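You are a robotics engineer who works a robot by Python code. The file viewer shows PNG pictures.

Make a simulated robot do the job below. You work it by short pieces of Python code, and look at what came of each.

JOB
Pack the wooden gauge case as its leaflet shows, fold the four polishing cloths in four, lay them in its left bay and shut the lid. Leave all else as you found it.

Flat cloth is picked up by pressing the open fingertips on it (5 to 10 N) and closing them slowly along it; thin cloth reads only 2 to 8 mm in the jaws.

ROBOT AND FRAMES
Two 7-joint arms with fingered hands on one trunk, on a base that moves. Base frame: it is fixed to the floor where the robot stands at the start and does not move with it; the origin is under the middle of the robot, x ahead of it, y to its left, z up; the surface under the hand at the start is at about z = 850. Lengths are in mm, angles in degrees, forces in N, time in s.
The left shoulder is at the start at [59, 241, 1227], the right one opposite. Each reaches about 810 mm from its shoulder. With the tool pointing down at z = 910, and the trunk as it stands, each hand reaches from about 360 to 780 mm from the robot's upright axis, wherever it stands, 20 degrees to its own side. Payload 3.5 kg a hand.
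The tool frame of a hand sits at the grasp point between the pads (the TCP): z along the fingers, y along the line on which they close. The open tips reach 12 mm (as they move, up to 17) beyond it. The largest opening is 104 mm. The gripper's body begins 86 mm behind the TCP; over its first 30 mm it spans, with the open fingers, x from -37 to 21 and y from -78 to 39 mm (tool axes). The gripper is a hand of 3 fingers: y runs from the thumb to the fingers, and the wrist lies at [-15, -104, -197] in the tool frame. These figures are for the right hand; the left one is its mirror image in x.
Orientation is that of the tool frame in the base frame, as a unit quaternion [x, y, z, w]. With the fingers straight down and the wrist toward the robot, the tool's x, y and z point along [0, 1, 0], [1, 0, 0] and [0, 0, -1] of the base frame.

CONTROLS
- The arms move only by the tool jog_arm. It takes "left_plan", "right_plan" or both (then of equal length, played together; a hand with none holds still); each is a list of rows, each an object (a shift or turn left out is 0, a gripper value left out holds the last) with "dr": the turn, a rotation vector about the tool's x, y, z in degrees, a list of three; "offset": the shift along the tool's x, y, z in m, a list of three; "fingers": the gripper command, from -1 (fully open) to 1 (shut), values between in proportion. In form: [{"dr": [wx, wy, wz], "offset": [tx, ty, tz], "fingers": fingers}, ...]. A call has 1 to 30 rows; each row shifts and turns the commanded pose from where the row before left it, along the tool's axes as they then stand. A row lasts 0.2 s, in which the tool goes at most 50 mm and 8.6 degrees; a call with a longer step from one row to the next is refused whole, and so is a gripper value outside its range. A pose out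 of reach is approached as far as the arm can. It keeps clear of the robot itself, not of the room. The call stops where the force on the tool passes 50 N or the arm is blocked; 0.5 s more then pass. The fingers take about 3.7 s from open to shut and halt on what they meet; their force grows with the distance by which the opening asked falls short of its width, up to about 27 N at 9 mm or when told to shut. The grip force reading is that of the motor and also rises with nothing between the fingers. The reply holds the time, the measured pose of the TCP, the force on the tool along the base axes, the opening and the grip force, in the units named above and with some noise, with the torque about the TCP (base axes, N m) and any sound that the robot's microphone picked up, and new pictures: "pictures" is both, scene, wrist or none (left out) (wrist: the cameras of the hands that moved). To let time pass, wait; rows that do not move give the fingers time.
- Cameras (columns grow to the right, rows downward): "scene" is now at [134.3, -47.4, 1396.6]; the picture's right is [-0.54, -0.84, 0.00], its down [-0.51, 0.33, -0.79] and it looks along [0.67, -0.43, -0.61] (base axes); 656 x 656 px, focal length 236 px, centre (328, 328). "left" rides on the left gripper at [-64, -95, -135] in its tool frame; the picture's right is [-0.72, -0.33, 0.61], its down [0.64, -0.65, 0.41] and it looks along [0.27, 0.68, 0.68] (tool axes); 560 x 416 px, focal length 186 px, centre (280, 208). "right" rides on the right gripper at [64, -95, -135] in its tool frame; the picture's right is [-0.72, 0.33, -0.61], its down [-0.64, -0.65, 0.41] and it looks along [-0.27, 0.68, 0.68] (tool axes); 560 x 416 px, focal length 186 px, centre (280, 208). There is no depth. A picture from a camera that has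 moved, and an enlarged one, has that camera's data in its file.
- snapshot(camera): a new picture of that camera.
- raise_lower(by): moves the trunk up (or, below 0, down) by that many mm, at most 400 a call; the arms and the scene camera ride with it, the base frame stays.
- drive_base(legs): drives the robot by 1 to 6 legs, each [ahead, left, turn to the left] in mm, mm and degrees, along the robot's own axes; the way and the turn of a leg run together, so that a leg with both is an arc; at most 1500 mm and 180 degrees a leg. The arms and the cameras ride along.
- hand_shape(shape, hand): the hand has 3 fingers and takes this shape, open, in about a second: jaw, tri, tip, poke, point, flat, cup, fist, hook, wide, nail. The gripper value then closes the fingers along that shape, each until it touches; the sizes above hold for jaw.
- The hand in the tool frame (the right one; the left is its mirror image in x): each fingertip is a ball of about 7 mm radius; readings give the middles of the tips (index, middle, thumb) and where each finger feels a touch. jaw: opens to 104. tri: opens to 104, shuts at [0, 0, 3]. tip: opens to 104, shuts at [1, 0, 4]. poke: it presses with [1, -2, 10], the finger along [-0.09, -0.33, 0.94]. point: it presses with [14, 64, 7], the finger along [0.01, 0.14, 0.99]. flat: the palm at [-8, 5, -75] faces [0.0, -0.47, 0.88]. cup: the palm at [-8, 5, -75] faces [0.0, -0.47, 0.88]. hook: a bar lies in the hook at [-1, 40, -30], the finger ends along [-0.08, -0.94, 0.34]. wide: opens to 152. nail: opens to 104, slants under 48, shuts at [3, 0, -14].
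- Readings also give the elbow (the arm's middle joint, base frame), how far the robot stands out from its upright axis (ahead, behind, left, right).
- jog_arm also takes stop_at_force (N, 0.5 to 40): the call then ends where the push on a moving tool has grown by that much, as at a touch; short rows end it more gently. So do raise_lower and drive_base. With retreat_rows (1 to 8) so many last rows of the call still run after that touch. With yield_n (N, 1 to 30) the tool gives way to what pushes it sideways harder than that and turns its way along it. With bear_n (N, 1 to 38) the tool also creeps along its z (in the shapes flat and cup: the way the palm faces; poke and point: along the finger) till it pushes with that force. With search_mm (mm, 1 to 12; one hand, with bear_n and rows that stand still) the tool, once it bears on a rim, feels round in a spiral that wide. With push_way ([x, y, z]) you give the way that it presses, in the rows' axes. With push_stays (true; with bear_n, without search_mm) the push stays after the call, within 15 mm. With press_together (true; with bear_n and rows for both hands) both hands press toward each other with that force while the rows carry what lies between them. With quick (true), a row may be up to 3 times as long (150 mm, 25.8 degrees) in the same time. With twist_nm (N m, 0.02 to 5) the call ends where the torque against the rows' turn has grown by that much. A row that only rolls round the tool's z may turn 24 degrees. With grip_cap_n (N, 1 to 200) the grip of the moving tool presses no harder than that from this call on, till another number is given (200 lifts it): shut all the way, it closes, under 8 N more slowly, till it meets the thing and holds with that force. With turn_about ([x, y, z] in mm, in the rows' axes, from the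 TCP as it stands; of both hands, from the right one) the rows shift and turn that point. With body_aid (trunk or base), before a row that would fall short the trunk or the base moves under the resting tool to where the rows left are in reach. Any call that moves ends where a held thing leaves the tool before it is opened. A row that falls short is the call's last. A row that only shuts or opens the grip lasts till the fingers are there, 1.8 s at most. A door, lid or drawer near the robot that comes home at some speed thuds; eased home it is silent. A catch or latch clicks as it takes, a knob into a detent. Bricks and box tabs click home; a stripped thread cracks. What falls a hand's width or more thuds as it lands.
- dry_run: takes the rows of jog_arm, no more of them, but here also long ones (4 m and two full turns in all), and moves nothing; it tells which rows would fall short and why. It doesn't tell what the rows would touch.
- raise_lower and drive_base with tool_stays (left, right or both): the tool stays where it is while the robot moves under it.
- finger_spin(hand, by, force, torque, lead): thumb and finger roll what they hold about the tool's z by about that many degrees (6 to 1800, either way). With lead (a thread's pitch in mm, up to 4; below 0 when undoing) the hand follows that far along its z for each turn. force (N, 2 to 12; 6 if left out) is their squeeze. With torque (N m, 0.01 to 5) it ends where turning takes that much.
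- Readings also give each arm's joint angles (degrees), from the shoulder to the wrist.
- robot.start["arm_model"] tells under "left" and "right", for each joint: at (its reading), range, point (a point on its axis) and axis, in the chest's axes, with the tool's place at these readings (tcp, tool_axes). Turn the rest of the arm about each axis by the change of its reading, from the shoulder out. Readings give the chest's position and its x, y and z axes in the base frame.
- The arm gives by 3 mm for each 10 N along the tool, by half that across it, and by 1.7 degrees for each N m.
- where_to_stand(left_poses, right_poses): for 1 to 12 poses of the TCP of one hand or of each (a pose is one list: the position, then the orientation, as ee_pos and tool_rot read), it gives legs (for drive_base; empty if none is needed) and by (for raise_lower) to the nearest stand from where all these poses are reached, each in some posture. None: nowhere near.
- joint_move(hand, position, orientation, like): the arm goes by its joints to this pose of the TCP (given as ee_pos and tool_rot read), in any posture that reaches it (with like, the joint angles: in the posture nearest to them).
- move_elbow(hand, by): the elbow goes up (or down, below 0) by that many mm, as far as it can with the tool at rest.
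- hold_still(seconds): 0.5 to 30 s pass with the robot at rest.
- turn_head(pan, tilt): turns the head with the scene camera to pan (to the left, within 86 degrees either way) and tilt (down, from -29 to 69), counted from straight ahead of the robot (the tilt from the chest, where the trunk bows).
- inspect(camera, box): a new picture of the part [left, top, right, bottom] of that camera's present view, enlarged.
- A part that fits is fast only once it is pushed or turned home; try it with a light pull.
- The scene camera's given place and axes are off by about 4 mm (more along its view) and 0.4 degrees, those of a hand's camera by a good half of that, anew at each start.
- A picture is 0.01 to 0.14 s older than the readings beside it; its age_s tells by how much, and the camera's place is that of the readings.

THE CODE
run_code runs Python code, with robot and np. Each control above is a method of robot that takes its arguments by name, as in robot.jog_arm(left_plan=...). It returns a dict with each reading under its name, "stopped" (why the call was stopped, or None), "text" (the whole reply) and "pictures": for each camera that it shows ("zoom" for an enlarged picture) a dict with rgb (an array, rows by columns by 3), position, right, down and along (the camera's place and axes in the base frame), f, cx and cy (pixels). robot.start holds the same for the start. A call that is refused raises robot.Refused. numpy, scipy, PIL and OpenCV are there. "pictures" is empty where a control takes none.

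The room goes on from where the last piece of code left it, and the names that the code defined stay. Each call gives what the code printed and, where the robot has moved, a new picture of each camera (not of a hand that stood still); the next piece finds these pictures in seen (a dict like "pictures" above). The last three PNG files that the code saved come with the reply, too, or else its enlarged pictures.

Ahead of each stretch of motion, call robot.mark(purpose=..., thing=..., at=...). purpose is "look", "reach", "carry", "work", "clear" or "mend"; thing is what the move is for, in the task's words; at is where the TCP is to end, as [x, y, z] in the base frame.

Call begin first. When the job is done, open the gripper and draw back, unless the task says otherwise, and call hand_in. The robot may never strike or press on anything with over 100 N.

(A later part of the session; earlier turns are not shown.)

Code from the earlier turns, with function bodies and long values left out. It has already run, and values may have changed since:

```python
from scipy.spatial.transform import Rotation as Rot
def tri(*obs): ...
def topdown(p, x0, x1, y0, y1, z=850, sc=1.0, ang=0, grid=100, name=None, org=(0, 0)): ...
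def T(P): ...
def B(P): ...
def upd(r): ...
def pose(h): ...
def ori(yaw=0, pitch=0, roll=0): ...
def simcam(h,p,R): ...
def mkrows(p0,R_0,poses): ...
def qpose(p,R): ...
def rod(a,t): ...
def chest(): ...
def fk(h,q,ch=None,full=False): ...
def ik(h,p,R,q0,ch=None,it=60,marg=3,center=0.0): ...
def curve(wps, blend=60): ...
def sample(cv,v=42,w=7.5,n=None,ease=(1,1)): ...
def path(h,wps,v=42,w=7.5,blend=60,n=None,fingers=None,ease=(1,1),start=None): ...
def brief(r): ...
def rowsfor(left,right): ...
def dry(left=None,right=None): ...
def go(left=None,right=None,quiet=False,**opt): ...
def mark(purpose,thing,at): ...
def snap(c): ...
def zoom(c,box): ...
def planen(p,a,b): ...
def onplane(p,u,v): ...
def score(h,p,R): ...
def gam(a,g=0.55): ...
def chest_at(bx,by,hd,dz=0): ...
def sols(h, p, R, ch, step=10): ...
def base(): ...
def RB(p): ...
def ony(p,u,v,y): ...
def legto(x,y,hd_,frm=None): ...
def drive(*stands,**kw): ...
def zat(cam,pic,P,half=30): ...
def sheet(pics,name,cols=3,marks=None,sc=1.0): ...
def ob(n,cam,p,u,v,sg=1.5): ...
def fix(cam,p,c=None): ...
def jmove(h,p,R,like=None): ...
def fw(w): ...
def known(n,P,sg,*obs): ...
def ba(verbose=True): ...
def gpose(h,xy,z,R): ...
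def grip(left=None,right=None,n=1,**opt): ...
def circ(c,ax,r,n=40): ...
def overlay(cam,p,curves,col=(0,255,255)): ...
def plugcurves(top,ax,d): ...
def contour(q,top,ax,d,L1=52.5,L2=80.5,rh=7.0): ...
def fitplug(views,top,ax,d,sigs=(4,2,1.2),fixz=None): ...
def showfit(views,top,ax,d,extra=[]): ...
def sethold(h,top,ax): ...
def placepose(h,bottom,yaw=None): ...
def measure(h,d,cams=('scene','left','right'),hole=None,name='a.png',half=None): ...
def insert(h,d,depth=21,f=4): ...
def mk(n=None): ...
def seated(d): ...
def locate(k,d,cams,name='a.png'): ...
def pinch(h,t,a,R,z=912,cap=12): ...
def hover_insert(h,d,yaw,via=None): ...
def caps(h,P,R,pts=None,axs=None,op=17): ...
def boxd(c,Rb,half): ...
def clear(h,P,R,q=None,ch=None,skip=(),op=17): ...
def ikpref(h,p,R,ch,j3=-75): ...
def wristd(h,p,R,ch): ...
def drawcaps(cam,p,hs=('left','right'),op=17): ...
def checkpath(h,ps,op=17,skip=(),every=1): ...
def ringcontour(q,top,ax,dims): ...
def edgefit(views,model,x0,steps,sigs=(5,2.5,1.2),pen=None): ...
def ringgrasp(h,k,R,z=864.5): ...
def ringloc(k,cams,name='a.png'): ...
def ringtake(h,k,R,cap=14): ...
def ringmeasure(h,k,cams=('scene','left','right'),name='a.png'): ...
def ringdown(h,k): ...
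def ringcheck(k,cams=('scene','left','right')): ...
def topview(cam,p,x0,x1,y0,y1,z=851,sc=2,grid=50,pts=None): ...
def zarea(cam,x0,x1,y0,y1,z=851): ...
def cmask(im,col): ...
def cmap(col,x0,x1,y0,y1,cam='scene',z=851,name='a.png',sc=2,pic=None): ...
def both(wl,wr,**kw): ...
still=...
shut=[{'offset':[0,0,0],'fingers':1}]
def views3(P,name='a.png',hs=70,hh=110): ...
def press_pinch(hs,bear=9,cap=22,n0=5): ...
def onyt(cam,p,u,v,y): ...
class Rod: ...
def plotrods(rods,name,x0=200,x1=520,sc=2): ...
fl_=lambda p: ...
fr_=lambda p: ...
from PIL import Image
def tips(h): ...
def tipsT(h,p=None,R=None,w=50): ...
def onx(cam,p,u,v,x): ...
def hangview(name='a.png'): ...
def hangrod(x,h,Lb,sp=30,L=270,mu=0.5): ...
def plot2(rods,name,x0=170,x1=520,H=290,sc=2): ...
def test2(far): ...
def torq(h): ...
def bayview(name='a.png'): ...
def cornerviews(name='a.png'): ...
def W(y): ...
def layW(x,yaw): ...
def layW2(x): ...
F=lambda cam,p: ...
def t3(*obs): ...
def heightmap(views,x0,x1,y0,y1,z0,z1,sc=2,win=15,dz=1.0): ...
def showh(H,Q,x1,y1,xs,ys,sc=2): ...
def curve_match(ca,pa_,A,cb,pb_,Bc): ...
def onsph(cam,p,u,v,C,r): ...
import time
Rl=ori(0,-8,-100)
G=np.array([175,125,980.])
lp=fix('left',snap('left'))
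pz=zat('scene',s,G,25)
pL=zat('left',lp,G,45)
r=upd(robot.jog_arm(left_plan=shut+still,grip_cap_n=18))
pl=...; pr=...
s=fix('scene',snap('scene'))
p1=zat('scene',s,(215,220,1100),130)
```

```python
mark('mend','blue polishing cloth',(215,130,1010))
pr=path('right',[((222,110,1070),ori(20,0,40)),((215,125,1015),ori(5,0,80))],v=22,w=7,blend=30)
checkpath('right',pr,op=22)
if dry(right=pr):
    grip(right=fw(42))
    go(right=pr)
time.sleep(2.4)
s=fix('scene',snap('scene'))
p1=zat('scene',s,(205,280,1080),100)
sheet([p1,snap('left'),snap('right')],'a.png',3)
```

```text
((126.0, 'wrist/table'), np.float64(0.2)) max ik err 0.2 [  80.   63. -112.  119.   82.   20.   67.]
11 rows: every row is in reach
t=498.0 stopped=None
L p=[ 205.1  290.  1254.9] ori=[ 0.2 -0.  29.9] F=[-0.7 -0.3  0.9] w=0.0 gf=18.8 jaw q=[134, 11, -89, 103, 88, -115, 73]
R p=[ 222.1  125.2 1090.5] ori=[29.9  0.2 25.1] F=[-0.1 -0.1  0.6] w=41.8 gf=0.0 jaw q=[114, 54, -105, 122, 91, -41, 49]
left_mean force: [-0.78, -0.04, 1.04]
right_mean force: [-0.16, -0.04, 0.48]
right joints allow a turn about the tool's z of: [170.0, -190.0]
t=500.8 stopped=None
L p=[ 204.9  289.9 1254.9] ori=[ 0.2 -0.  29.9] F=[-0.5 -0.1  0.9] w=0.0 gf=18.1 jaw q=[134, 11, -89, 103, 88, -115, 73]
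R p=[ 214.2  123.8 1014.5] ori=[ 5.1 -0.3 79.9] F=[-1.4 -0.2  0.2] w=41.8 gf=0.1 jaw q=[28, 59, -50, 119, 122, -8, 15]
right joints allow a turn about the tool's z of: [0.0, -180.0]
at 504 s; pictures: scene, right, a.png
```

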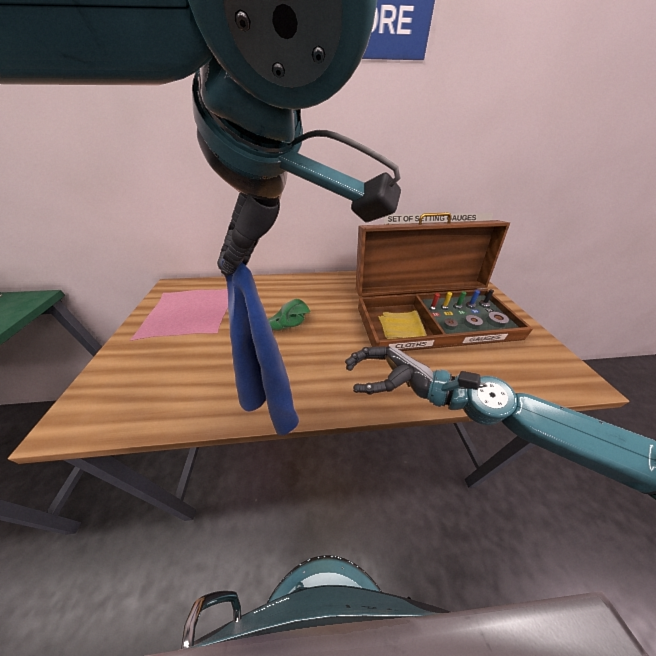

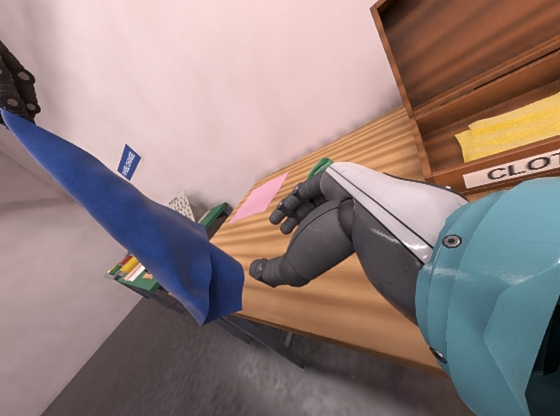

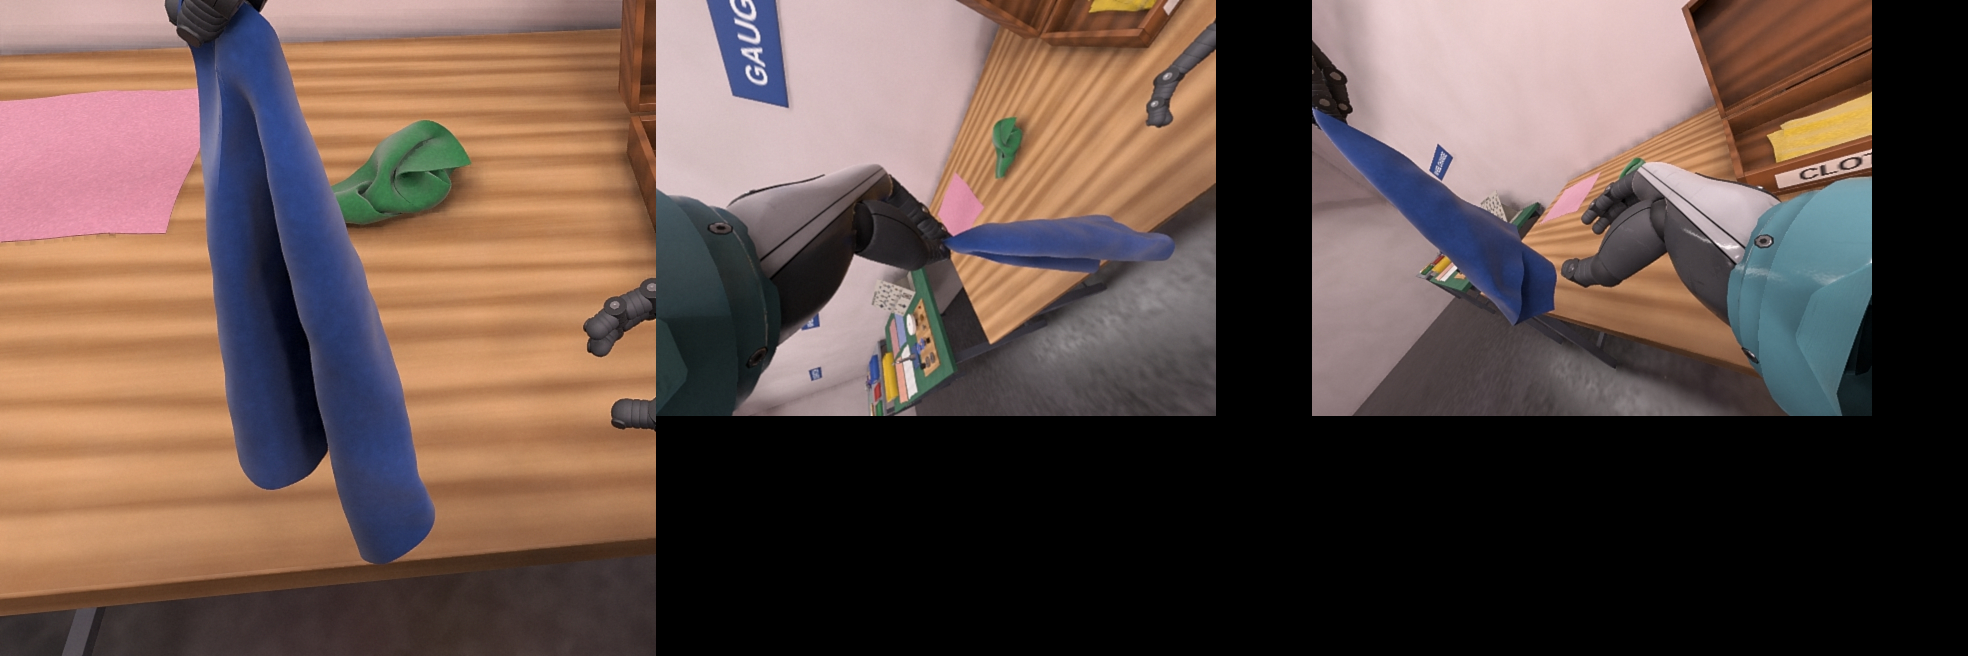

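```python
time.sleep(2.4)
s=fix('scene',snap('scene'))
p1=zat('scene',s,(205,280,1080),100)
p2=zoom('right',[110,185,300,335]);p3=zoom('left',[370,175,540,301])
Image.fromarray(p2['rgb']).resize((1120,832)).save('b.png')
sheet([p1,p2,p3],'a.png',3)
```

```text
at 504 s; pictures: b.png, a.png
```

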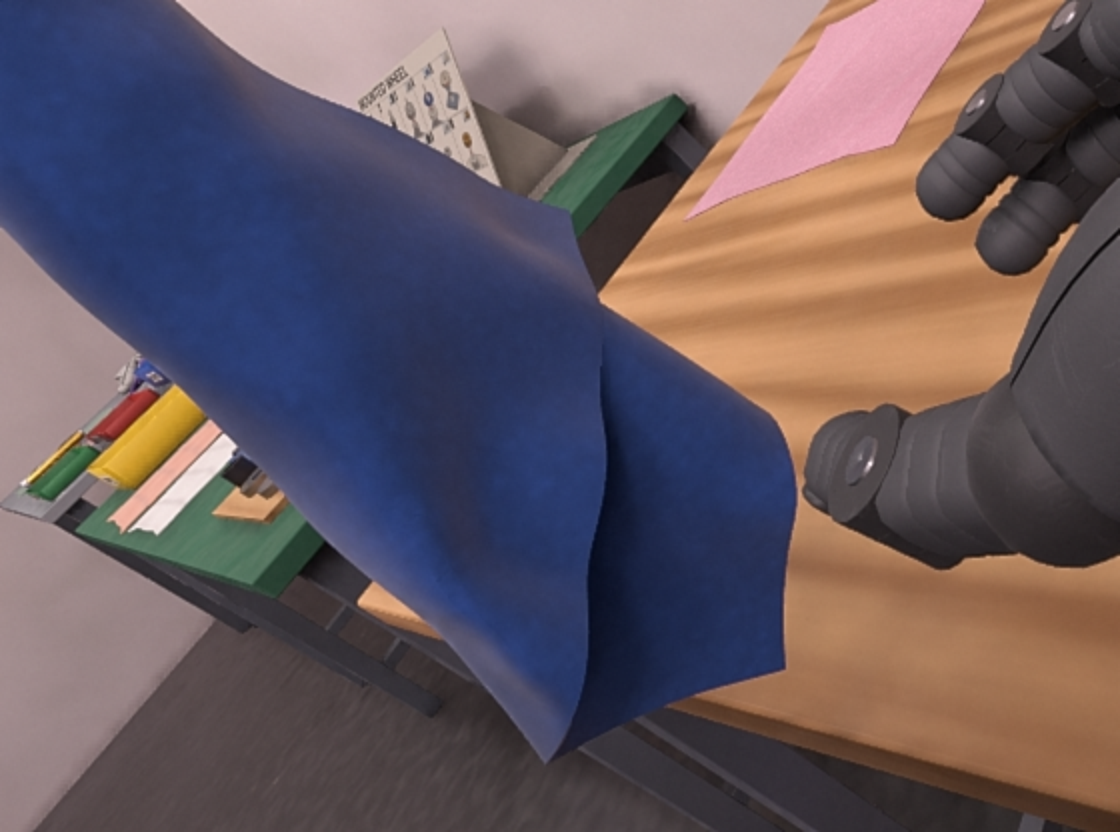

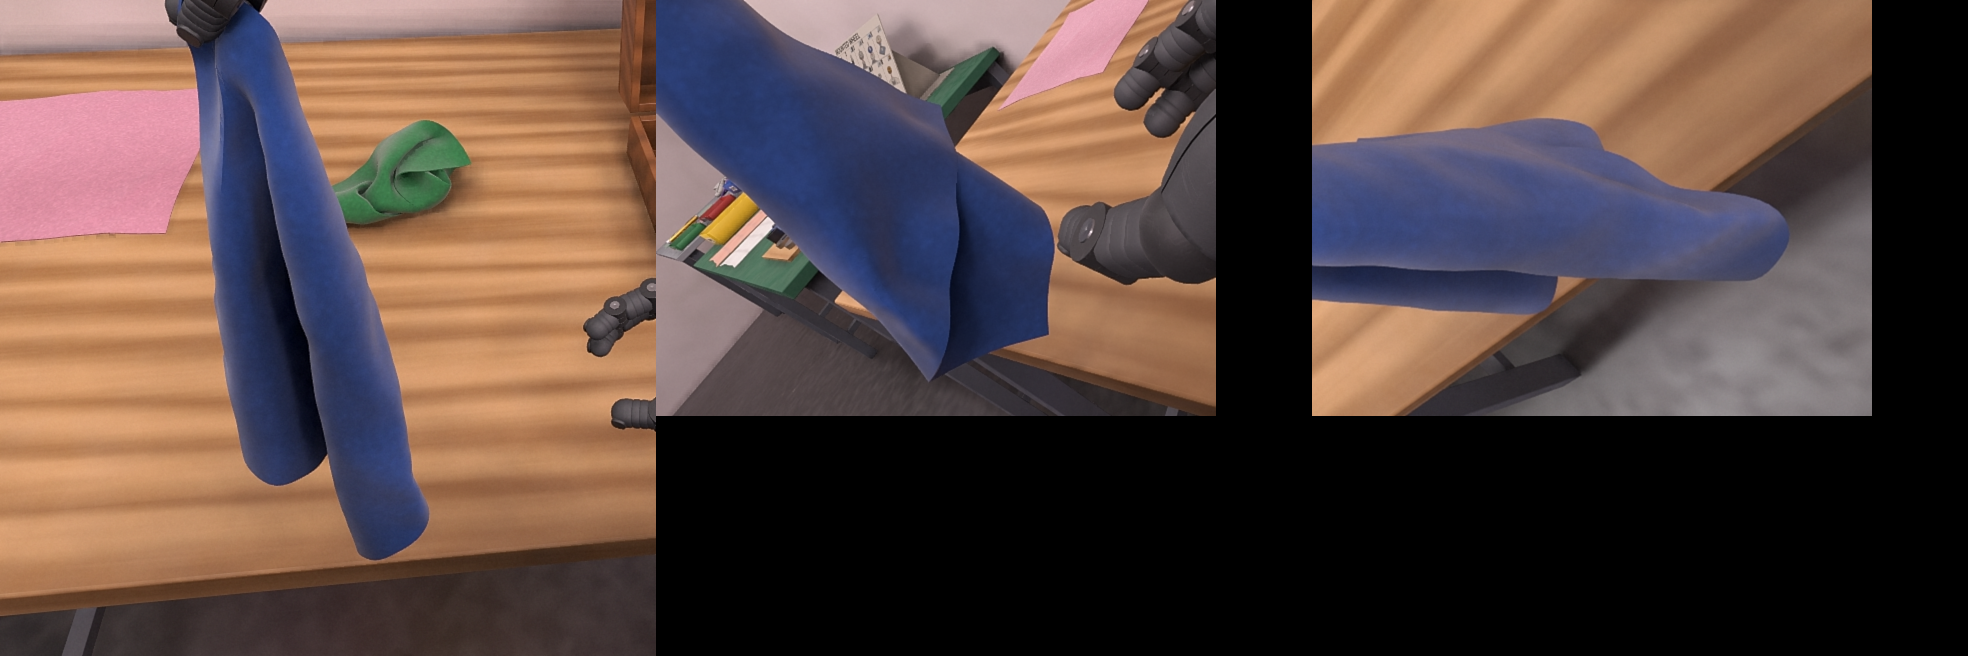

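```python
C4,e=t3(('right',p2,285,105),('left',p3,46,139));print(C4,e)
L0=pose('left')[0];Ln=np.array([205,275,1258.])
Cn=Ln+Rot.from_euler('z',-60,degrees=True).apply(C4-L0);print(Cn)
Rr=ori(30,0,80)
pl,pr=both([(Ln,ori(-60,0,25))],[(Cn-Rr[:,2]*105,Rr)],v=25,w=6)
print(pr[-1][0]);checkpath('left',pl,op=5);checkpath('right',pr,op=22);ok=dry(pl,pr)
```

```text
[ 263.   306.1 1033.6] [1.0, 1.0]
[ 248.   232.8 1036.7]
[ 299.7  143.2 1055. ]
((325.3, 'upper/table'), np.float64(0.0)) max ik err 0.1 [124.  34. -75. 119.  88. -82.  22.]
((114.2, 'wrist/table'), np.float64(0.2)) max ik err 0.2 [ 53.  36. -47.  78. 131. -56.   5.]
12 rows: every row is in reach
at 504 s; pictures: scene
```

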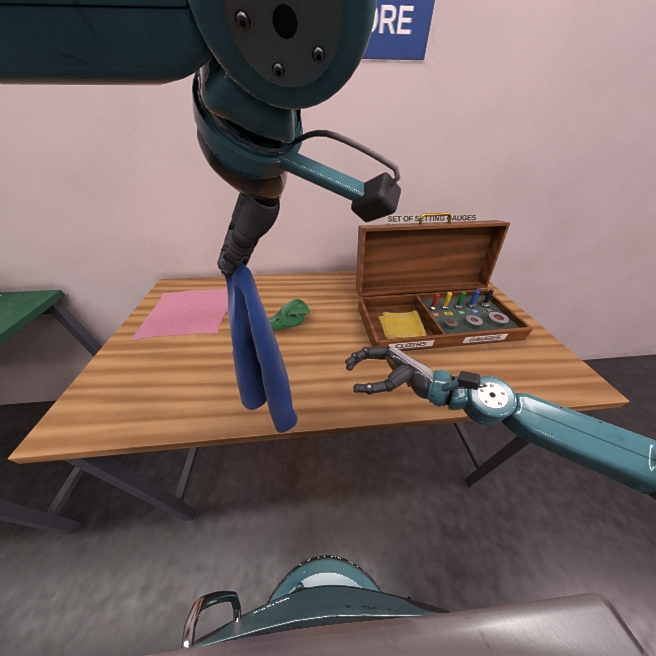

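```python
Cn=Ln+Rot.from_euler('z',-70,degrees=True).apply(C4-L0);print(Cn)
Rr=ori(38,0,82)
mark('mend','blue polishing cloth',Cn)
pl,pr=both([(Ln,ori(-70,0,28))],[(Cn-Rr[:,2]*100,Rr)],v=25,w=6)
if dry(pl,pr): go(pl,pr)
time.sleep(2.4)
s=fix('scene',snap('scene'));rp=fix('right',snap('right'));lp=fix('left',snap('left'))
p1=zat('scene',s,Cn-[0,-20,20],50);p2=zat('right',rp,Cn,70);p3=zat('left',lp,Cn,45)
sheet([p1,p2,p3],'a.png',3)
```

```text
[ 240.   225.9 1036.7]
14 rows: every row is in reach
t=507.4 stopped=None
L p=[ 205.7  275.  1257.7] ori=[-70.3  -0.3  28. ] F=[-1.6  0.8 -0.4] w=0.0 gf=17.7 jaw q=[127, 38, -80, 120, 92, -73, 11]
R p=[ 301.4  149.2 1051.6] ori=[38.  -0.1 81.8] F=[-2.6 -0.5 -0.8] w=41.8 gf=0.2 jaw q=[56, 29, -47, 66, 133, -69, 0]
left joints allow a turn about the tool's z of: [180.0, -180.0]
right joints allow a turn about the tool's z of: [110.0, -40.0]
at 508 s; pictures: scene, right, left, a.png
```

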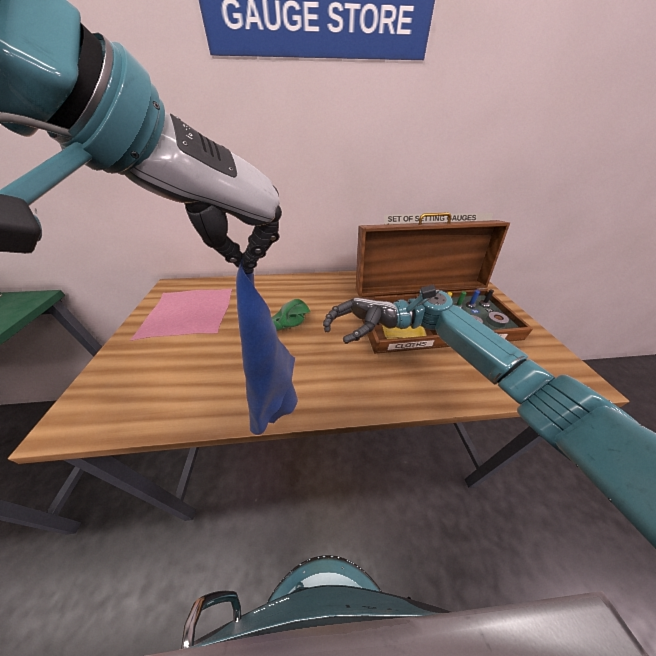

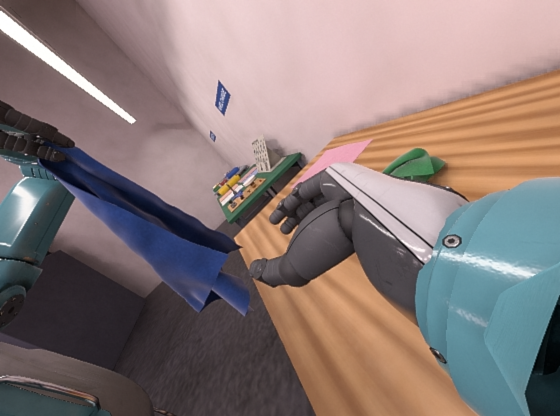

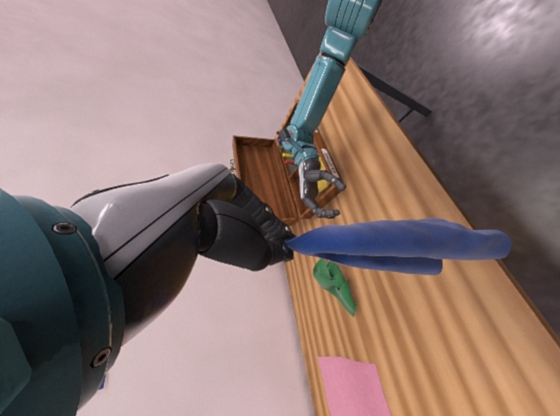

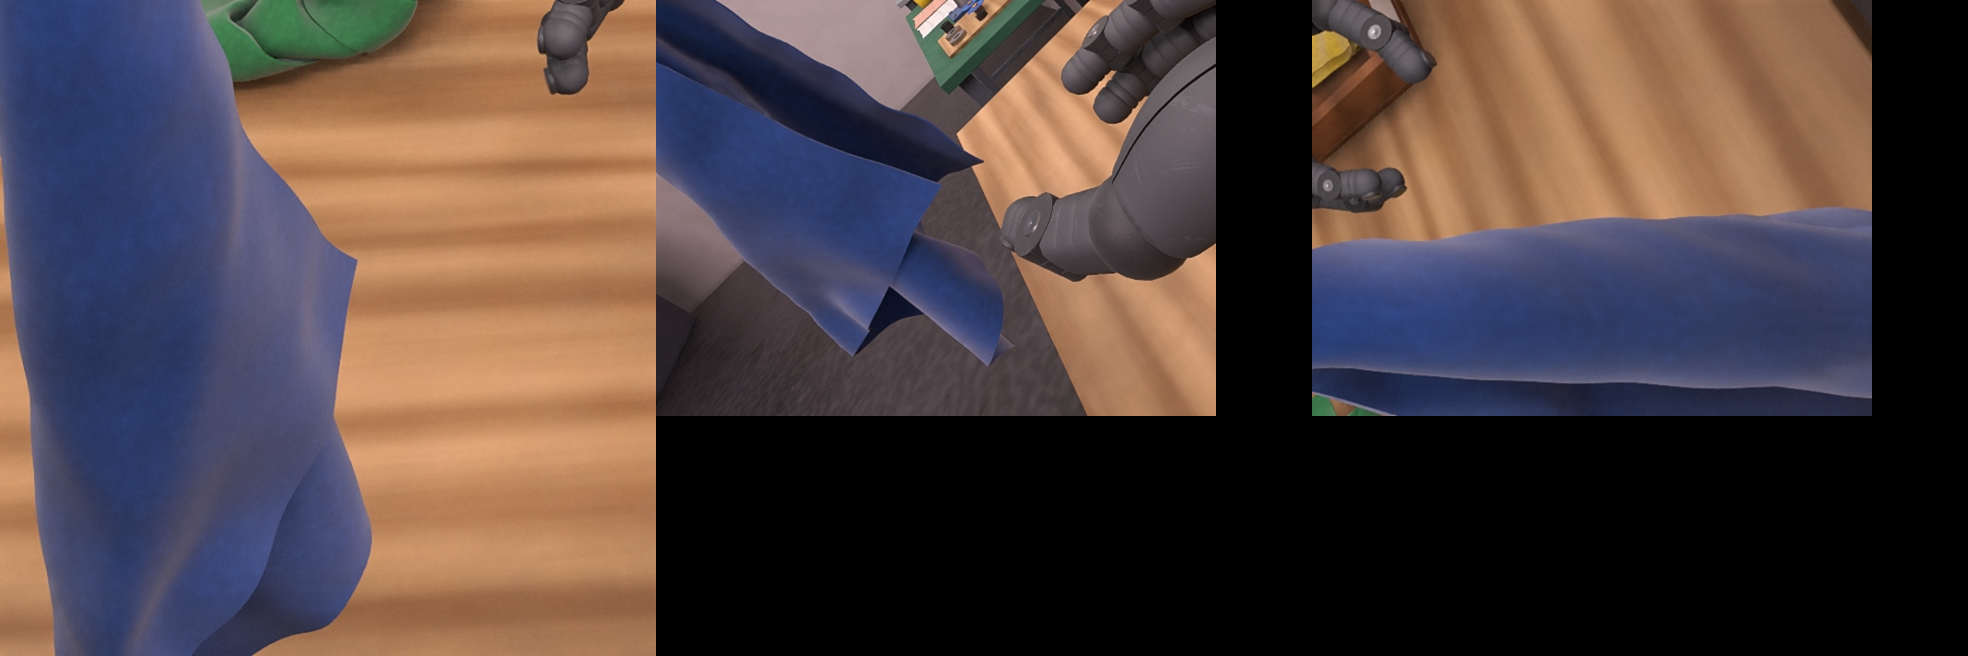

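```python
upd(robot.hold_still(seconds=3))
s=fix('scene',snap('scene'));rp=fix('right',snap('right'))
p1=zat('scene',s,Cn-[0,-10,10],32);p2=zat('right',rp,Cn,45)
sheet([p1,p2],'a.png',2)
```

```text
at 511 s; pictures: scene, a.png
```

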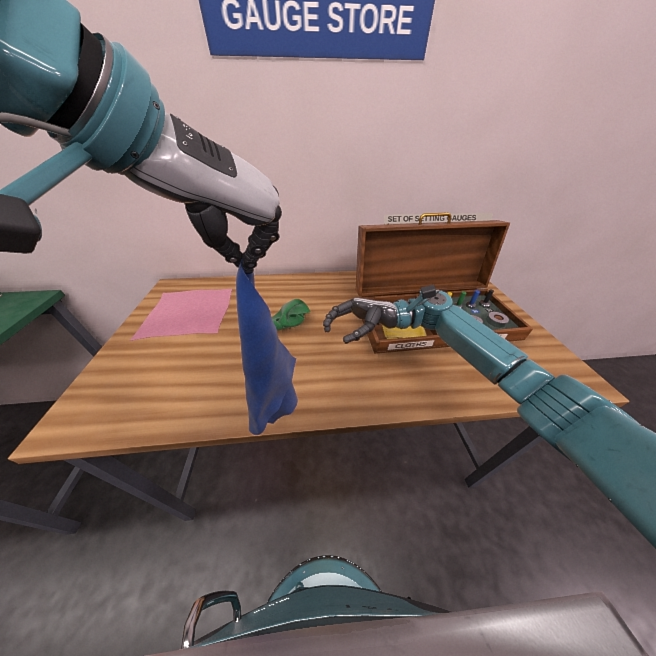

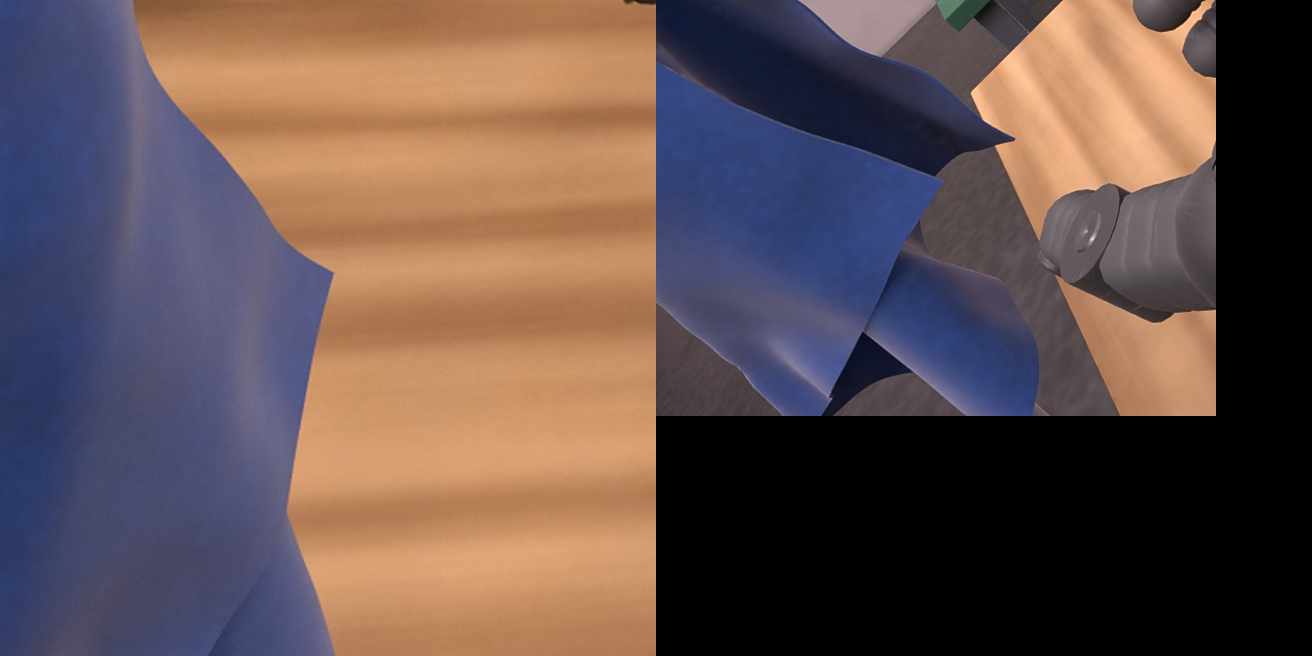

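```python
print(t3(('scene',p1,334,273),('right',p2,287,181)))
print('top');curve_match('scene',p1,[(285,238),(240,175),(190,120),(150,65)],'right',p2,[(287,181),(220,155),(150,132),(80,105),(0,60)])
print('low');curve_match('scene',p1,[(315,345),(300,430),(287,510),(250,590)],'right',p2,[(287,181),(262,222),(235,275),(207,332),(175,397)])
Lp=pose('left')[0]
for r_ in(240,250,260): print('C2',onsph('right',p2,359,140,Lp,r_))
```

```text
(array([ 244.5,  234.9, 1038.8]), [0.0, 0.0])
top
(285, 238) [ 235.6  241.8 1059.4] [0. 0.] [210. 152.]
(240, 175) [ 224.   246.2 1088.6] [0. 0.] [ 99. 112.]
(190, 120) [ 218.5  251.8 1107.9] [0.1 0.1] [30. 77.]
(150, 65) [ 217.7  256.  1117.9] [2.4 2.4] [ 0. 60.]
low
(315, 345) [ 231.4  238.6 1034.2] [0. 0.] [264. 218.]
(300, 430) [ 216.8  241.7 1028.3] [0. 0.] [242. 262.]
(287, 510) [ 203.6  244.2 1022.7] [0. 0.] [222. 301.]
(250, 590) [ 191.7  251.1 1016.4] [0. 0.] [208. 330.]
C2 [array([ 279.5,  148.3, 1067.6]), array([ 265. ,  246.6, 1026.9])]
C2 [array([ 284.1,  116.7, 1080.7]), array([ 260.3,  278.2, 1013.8])]
C2 [array([ 287.5,   93.5, 1090.3]), array([ 256.9,  301.3, 1004.2])]
at 511 s; pictures: none, as the robot has not moved
```

```python
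Rr=ori(60,-4,72);G=np.array([229,241.5,1050.])
mark('mend','blue polishing cloth',G)
pr=path('right',[(G-Rr[:,2]*55,Rr),(G,Rr)],v=20,w=6,blend=20,fingers=fw(27))
checkpath('right',pr,op=15)
if dry(right=pr): go(right=pr)
s=fix('scene',snap('scene'));rp=fix('right',snap('right'))
p1=zat('scene',s,G,28);p2=zat('right',rp,G,60)
sheet([p1,p2],'a.png',2)
```

```text
((111.6, 'wrist/case'), np.float64(0.2)) max ik err 0.2 [ 65.  17. -57.  66. 125. -77.   3.]
9 rows: every row is in reach
t=513.6 stopped=None
L p=[ 205.6  274.7 1258.4] ori=[-70.1  -0.4  28. ] F=[-1.8  0.8  0. ] w=0.0 gf=17.8 jaw q=[128, 38, -79, 120, 92, -73, 11]
R p=[ 229.2  241.2 1049.9] ori=[59.8 -4.1 71.9] F=[-0.9 -0.1 -0.8] w=24.3 gf=0.1 jaw q=[65, 18, -58, 66, 126, -77, 3]
right joints allow a turn about the tool's z of: [110.0, -40.0]
at 514 s; pictures: scene, right, a.png
```

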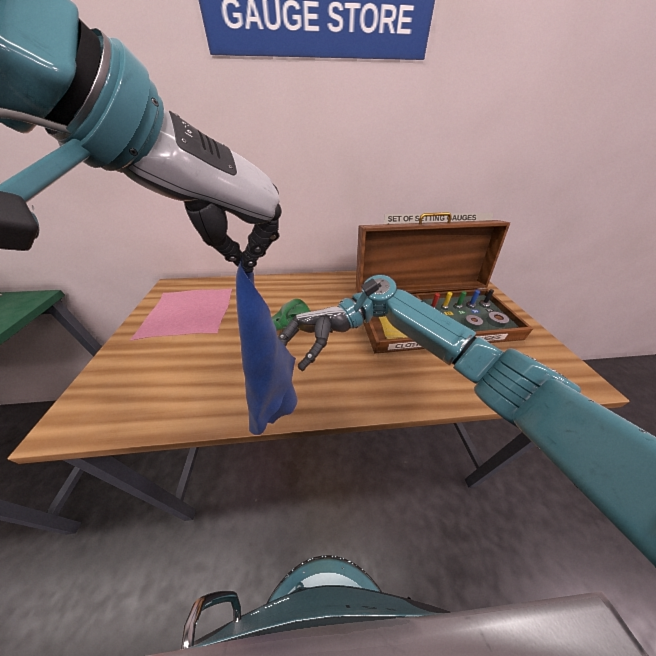

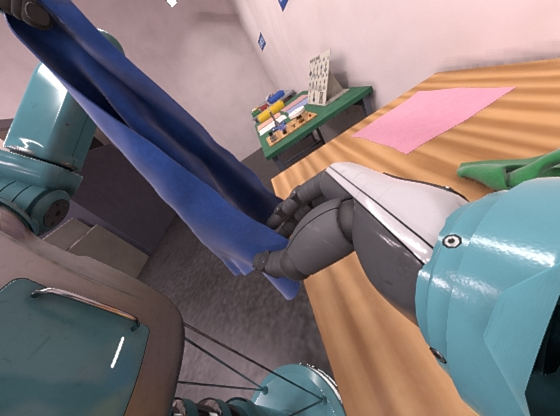

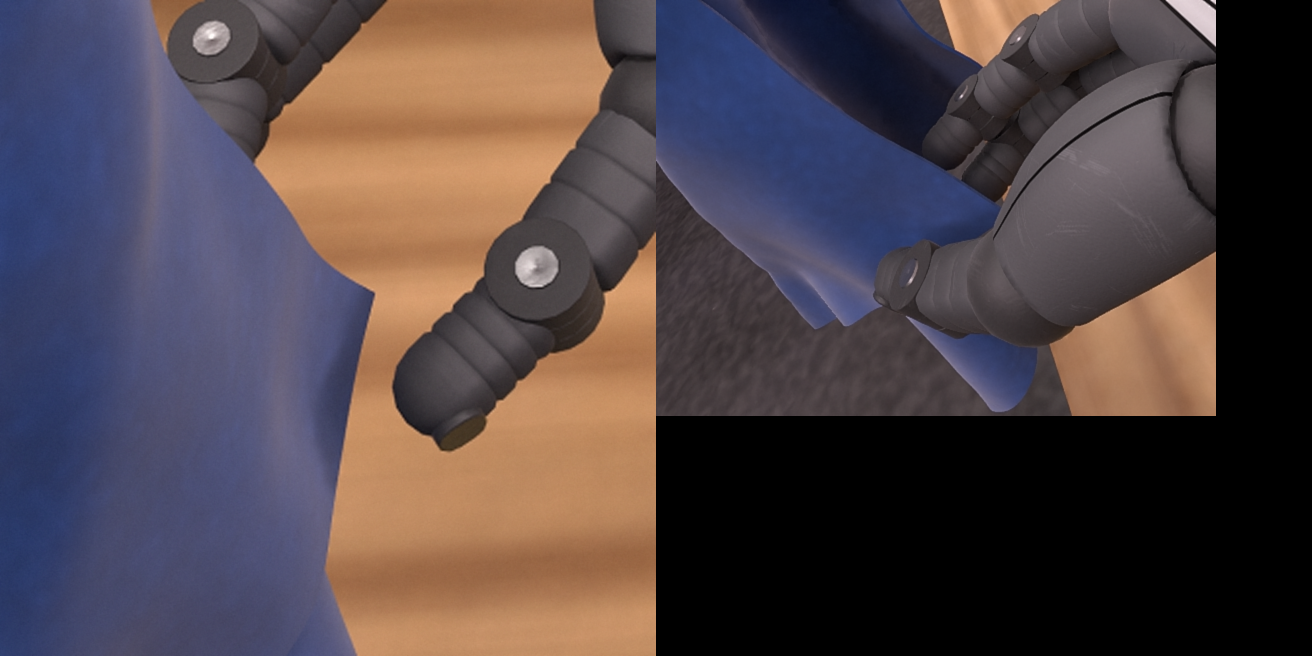

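```python
r=upd(robot.jog_arm(right_plan=shut+still,grip_cap_n=18));brief(r)
mark('mend','blue polishing cloth',(165,85,1140))
pl,pr=both([((190,305,1225),ori(-35,0,18)),((165,311,1140),ori(0,0,8))],
           [((200,150,1085),ori(30,0,38)),((165,85,1140),ori(0,0,0))],v=26,w=7,blend=80)
print([round(np.linalg.norm(a[0]-b[0])) for a,b in zip(pl,pr)])
if dry(pl,pr): go(pl,pr)
time.sleep(2)
s=fix('scene',snap('scene'))
p1=zat('scene',s,(165,198,1040),110)
sheet([p1,snap('left'),snap('right')],'a.png',3)
```

```text
t=515.1 stopped=None
L p=[ 205.5  274.7 1258.3] ori=[-70.1  -0.4  28. ] F=[-1.7  0.8  0. ] w=0.0 gf=17.8 jaw q=[128, 38, -79, 120, 92, -73, 11]
R p=[ 229.2  241.2 1050. ] ori=[59.9 -4.1 72. ] F=[-1.4 -0.1 -0.7] w=0.0 gf=18.0 jaw q=[65, 18, -58, 66, 126, -77, 3]
left_mean force: [-1.35, 1.37, 0.05]
right_mean force: [-1.17, 0.39, -0.85]
right joints allow a turn about the tool's z of: [110.0, -40.0]
[209, 204, 201, 199, 199, 199, 199, 200, 201, 202, 205, 209, 216, 223, 226]
15 rows: every row is in reach
t=519.2 stopped=None
L p=[ 165.4  310.8 1139.2] ori=[-0.   0.4  7.9] F=[-0.6 -0.3  1. ] w=0.0 gf=17.7 jaw q=[129, 29, -96, 134, 83, -93, 100]
R p=[ 164.6   85.  1138.9] ori=[0.  0.1 0.2] F=[ 0.4  0.1 -0.3] w=0.0 gf=18.3 jaw q=[106, 40, -73, 140, 75, -104, 95]
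left joints allow a turn about the tool's z of: [250.0, -120.0]
right joints allow a turn about the tool's z of: [130.0, -250.0]
at 521 s; pictures: scene, right, left, a.png
```

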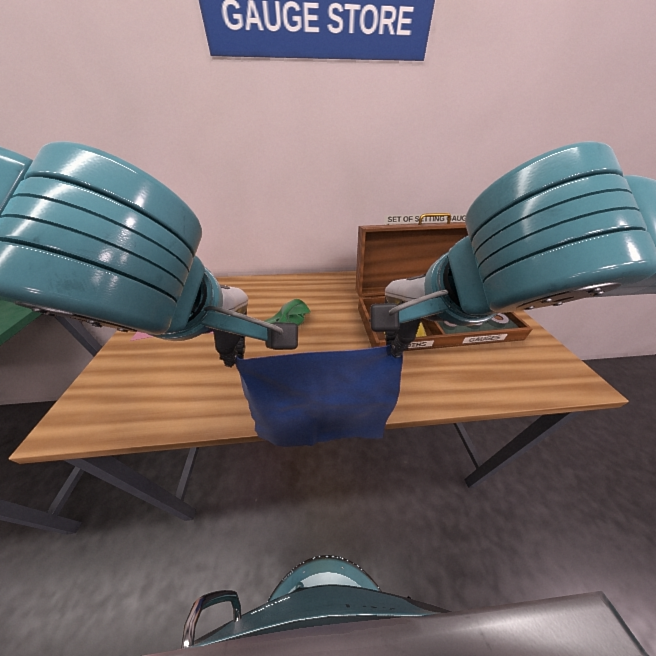

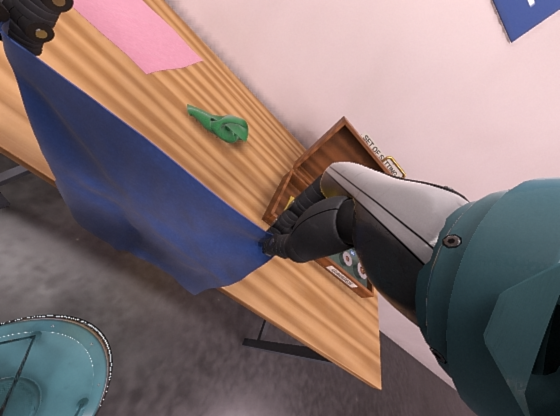

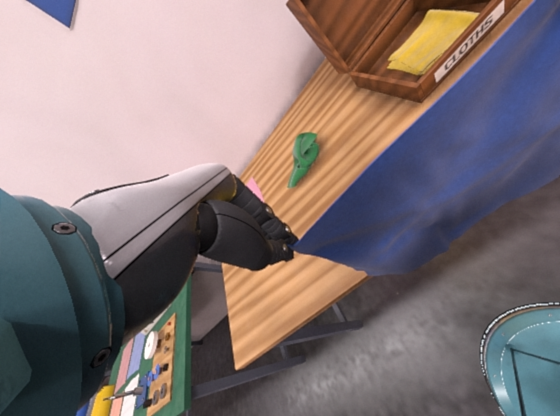

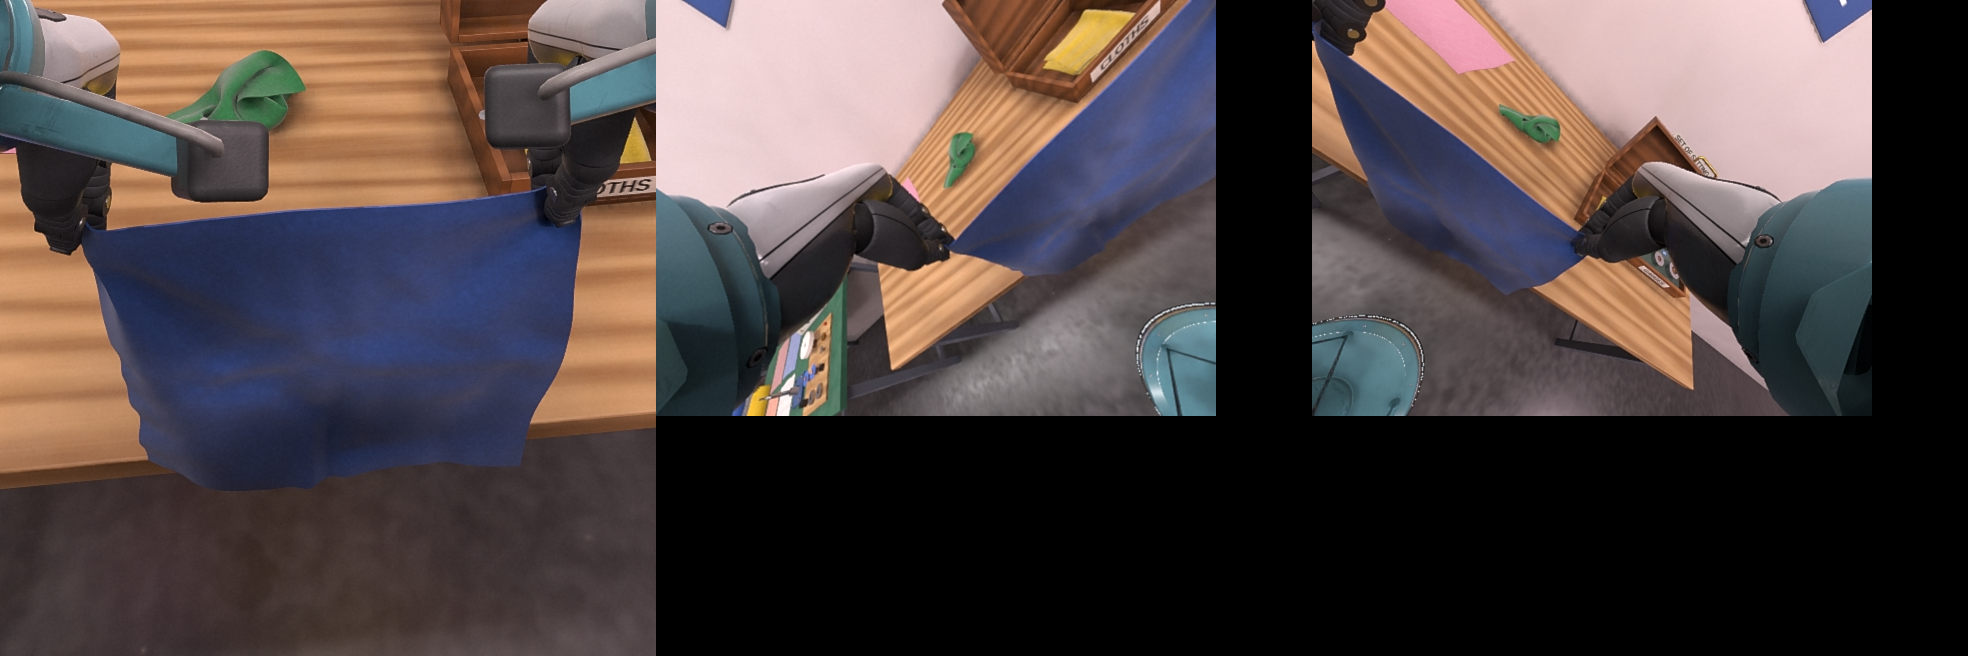

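```python
mark('mend','blue polishing cloth',(470,85,868))
W=[(155,1075,0),(170,985,0),(225,920,-4),(310,890,-8),(400,876,-8),(470,868,-8)]
pl,pr=both([((x,312,z),ori(0,p_,8)) for x,z,p_ in W],[((x,85,z),ori(0,p_,0)) for x,z,p_ in W],v=27,w=6,blend=50)
checkpath('left',pl,op=5,skip=[('index','table'),('thumb','table')]);checkpath('right',pr,op=5,skip=[('index','table'),('thumb','table')])
ok=dry(pl,pr)
```

```text
((24.8, 'fingers/table'), np.float64(3.4)) max ik err 3.4 [  81.  -12. -110.    7.   84.  -50.   26.]
((25.1, 'fingers/table'), np.float64(0.1)) max ik err 9.7 [ 82.   5. -94.  32.  70. -50.  36.]
20 rows: right hand would fall short: row 3 (row 3: joint 4 at its end (1 is at the shoulder); short by 10.0 mm and 0.0 degrees; another posture of the arm reaches the last pose; with body_aid the robot looks for a place from which the rows are in reach)
at 521 s; pictures: scene
```

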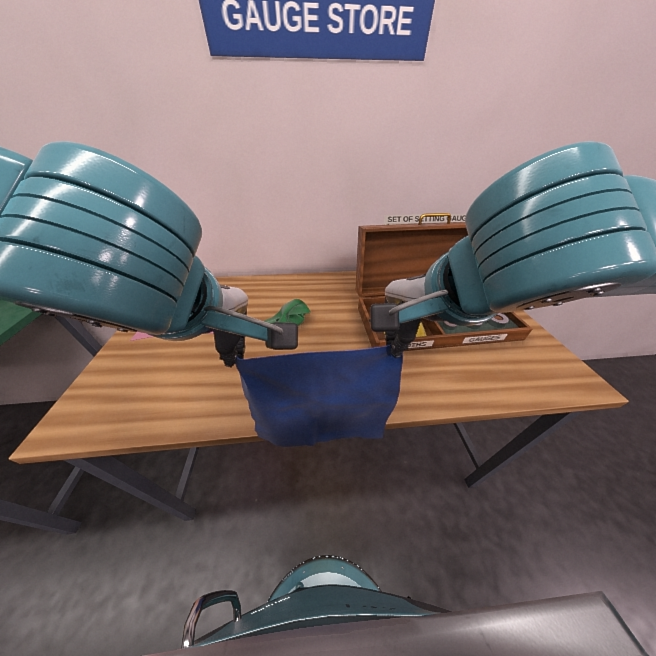

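```python
W=[(158,1075,-12,7),(172,985,-12,6),(225,920,-10,5),(310,890,-8,4),(400,876,-6,3),(468,868,-4,2)]
pl,pr=both([((x,312,z),ori(0,p_,r_)) for x,z,p_,r_ in W],[((x,85,z),ori(0,p_,0)) for x,z,p_,r_ in W],v=27,w=6,blend=50)
if dry(pl,pr):
    go(pl,pr)
    s=fix('scene',snap('scene'))
    p1=zat('scene',s,(350,198,860),85)
    sheet([p1,snap('left'),snap('right')],'a.png',3)
```

```text
20 rows: every row is in reach
t=525.3 stopped=None
L p=[467.6 312.1 867.4] ori=[ 0.1 -4.5  1.8] F=[ 0.  -0.1 -0.1] w=0.0 gf=18.3 jaw q=[85, 4, -108, 38, 71, -46, 49]
R p=[468.3  85.7 868.6] ori=[ 0.2 -4.   0.1] F=[ 0.5 -0.   0.3] w=0.0 gf=17.4 jaw q=[80, 11, -90, 44, 58, -50, 45]
left joints allow a turn about the tool's z of: [20.0, -20.0]
right joints allow a turn about the tool's z of: [30.0, -30.0]
at 525 s; pictures: scene, right, left, a.png
```

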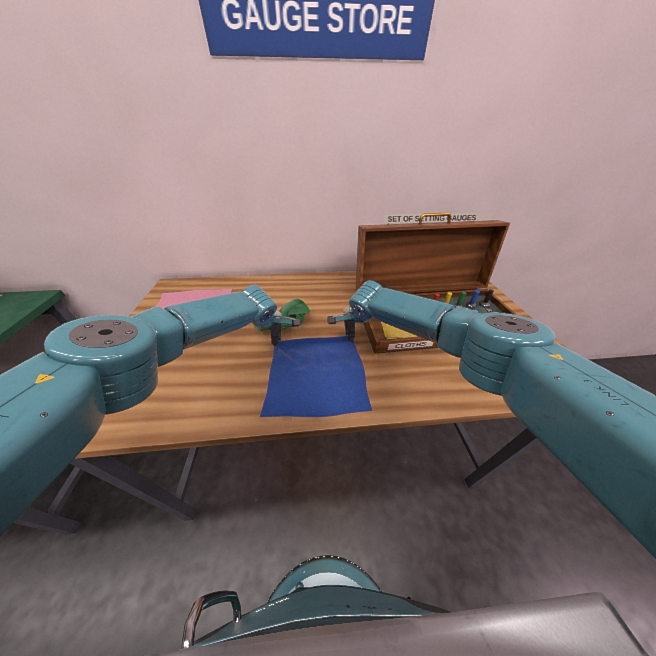

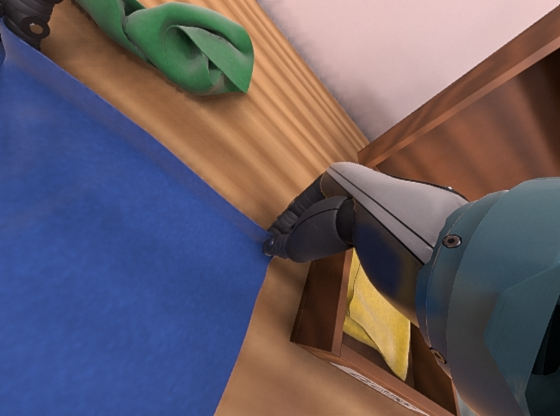

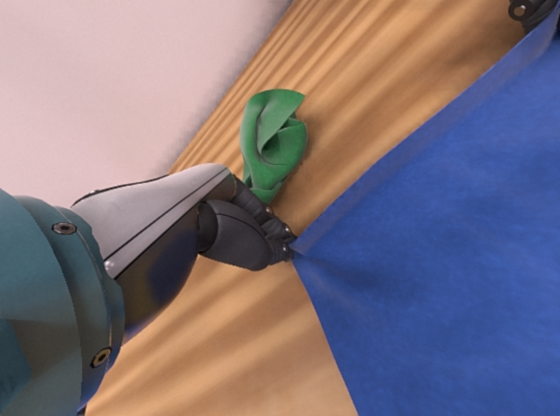

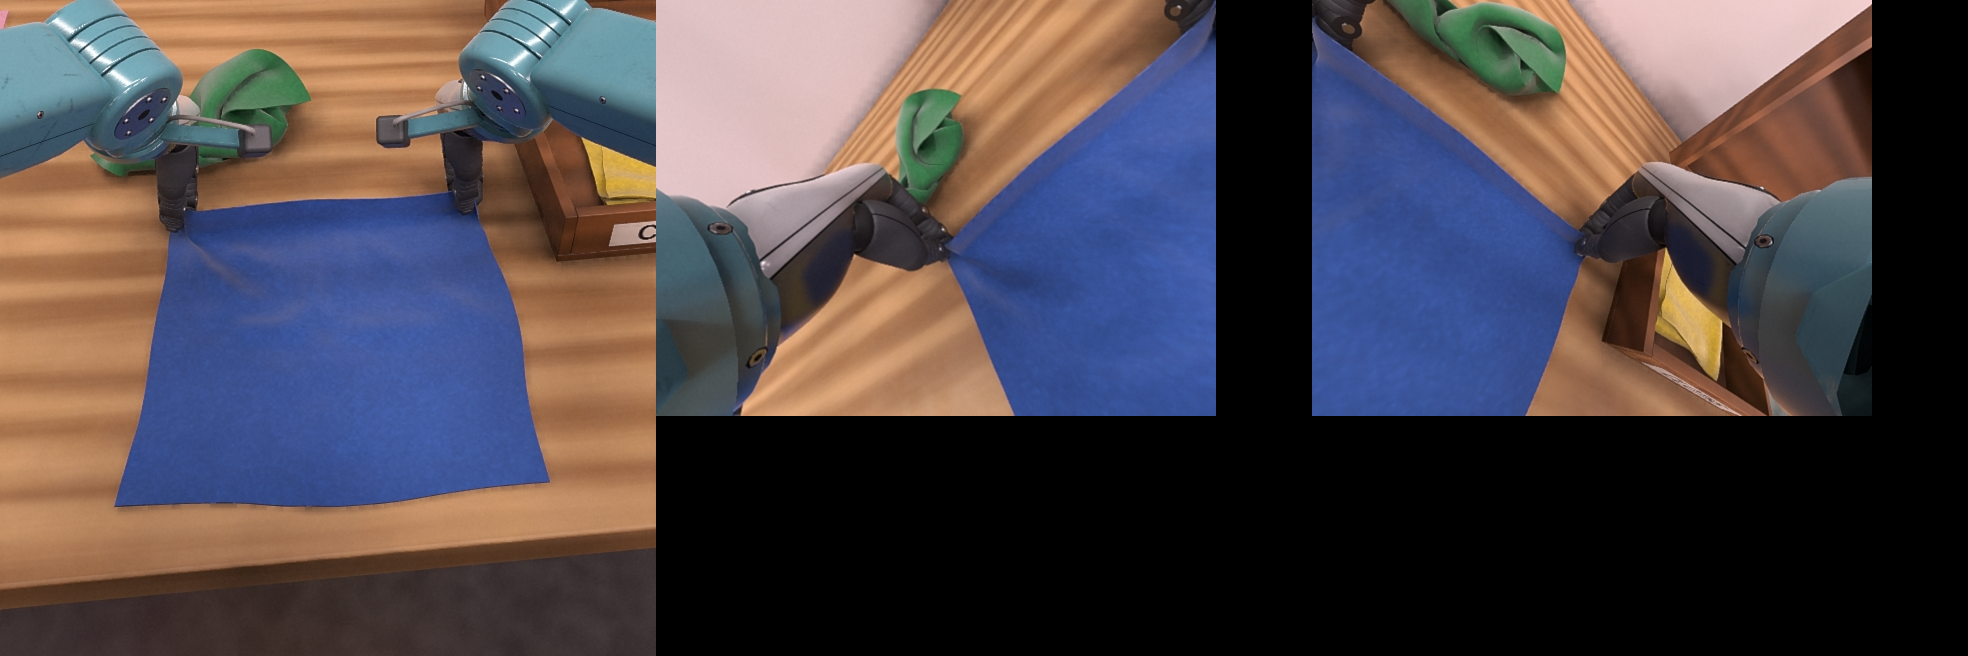

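```python
mark('reach','blue polishing cloth',(350,85,900))
grip(fw(34),fw(34))
pl,pr=both([((468,314,905),ori(0,-2,0)),((400,312,920),ori(0,0,0)),((350,312,905),ori(0,0.3,0))],[((468,83,905),ori(0,-2,0)),((400,85,920),ori(0,0,0)),((350,85,905),ori(0,-0.3,0))],v=28,blend=30)
if dry(pl,pr): go(pl,pr,quiet=True)
C,P_,p=cmap('blue',190,520,30,370)
sheet([snap('left'),snap('right')],'b.png',2)
```

```text
t=526.4 stopped=None
L p=[467.7 312.3 867.2] ori=[ 0.2 -4.5  1.8] F=[-0.1  0.2 -0.2] w=35.0 gf=0.0 jaw q=[85, 4, -108, 39, 71, -46, 49]
R p=[468.4  85.4 868.8] ori=[ 0.2 -3.9  0. ] F=[ 0.5 -0.1  0.2] w=34.2 gf=0.1 jaw q=[80, 11, -90, 44, 58, -50, 45]
left_mean force: [0.11, 0.19, -0.16]
right_mean force: [0.45, -0.18, 0.3]
left joints allow a turn about the tool's z of: [20.0, -20.0]
right joints allow a turn about the tool's z of: [30.0, -30.0]
8 rows: every row is in reach
blue area 62522 {'FL': [501.0, 318.0], 'FR': [494.0, 78.0], 'NL': [234.0, 337.0], 'NR': [227.0, 66.0]}
at 529 s; pictures: scene, right, left, a.png, b.png
```

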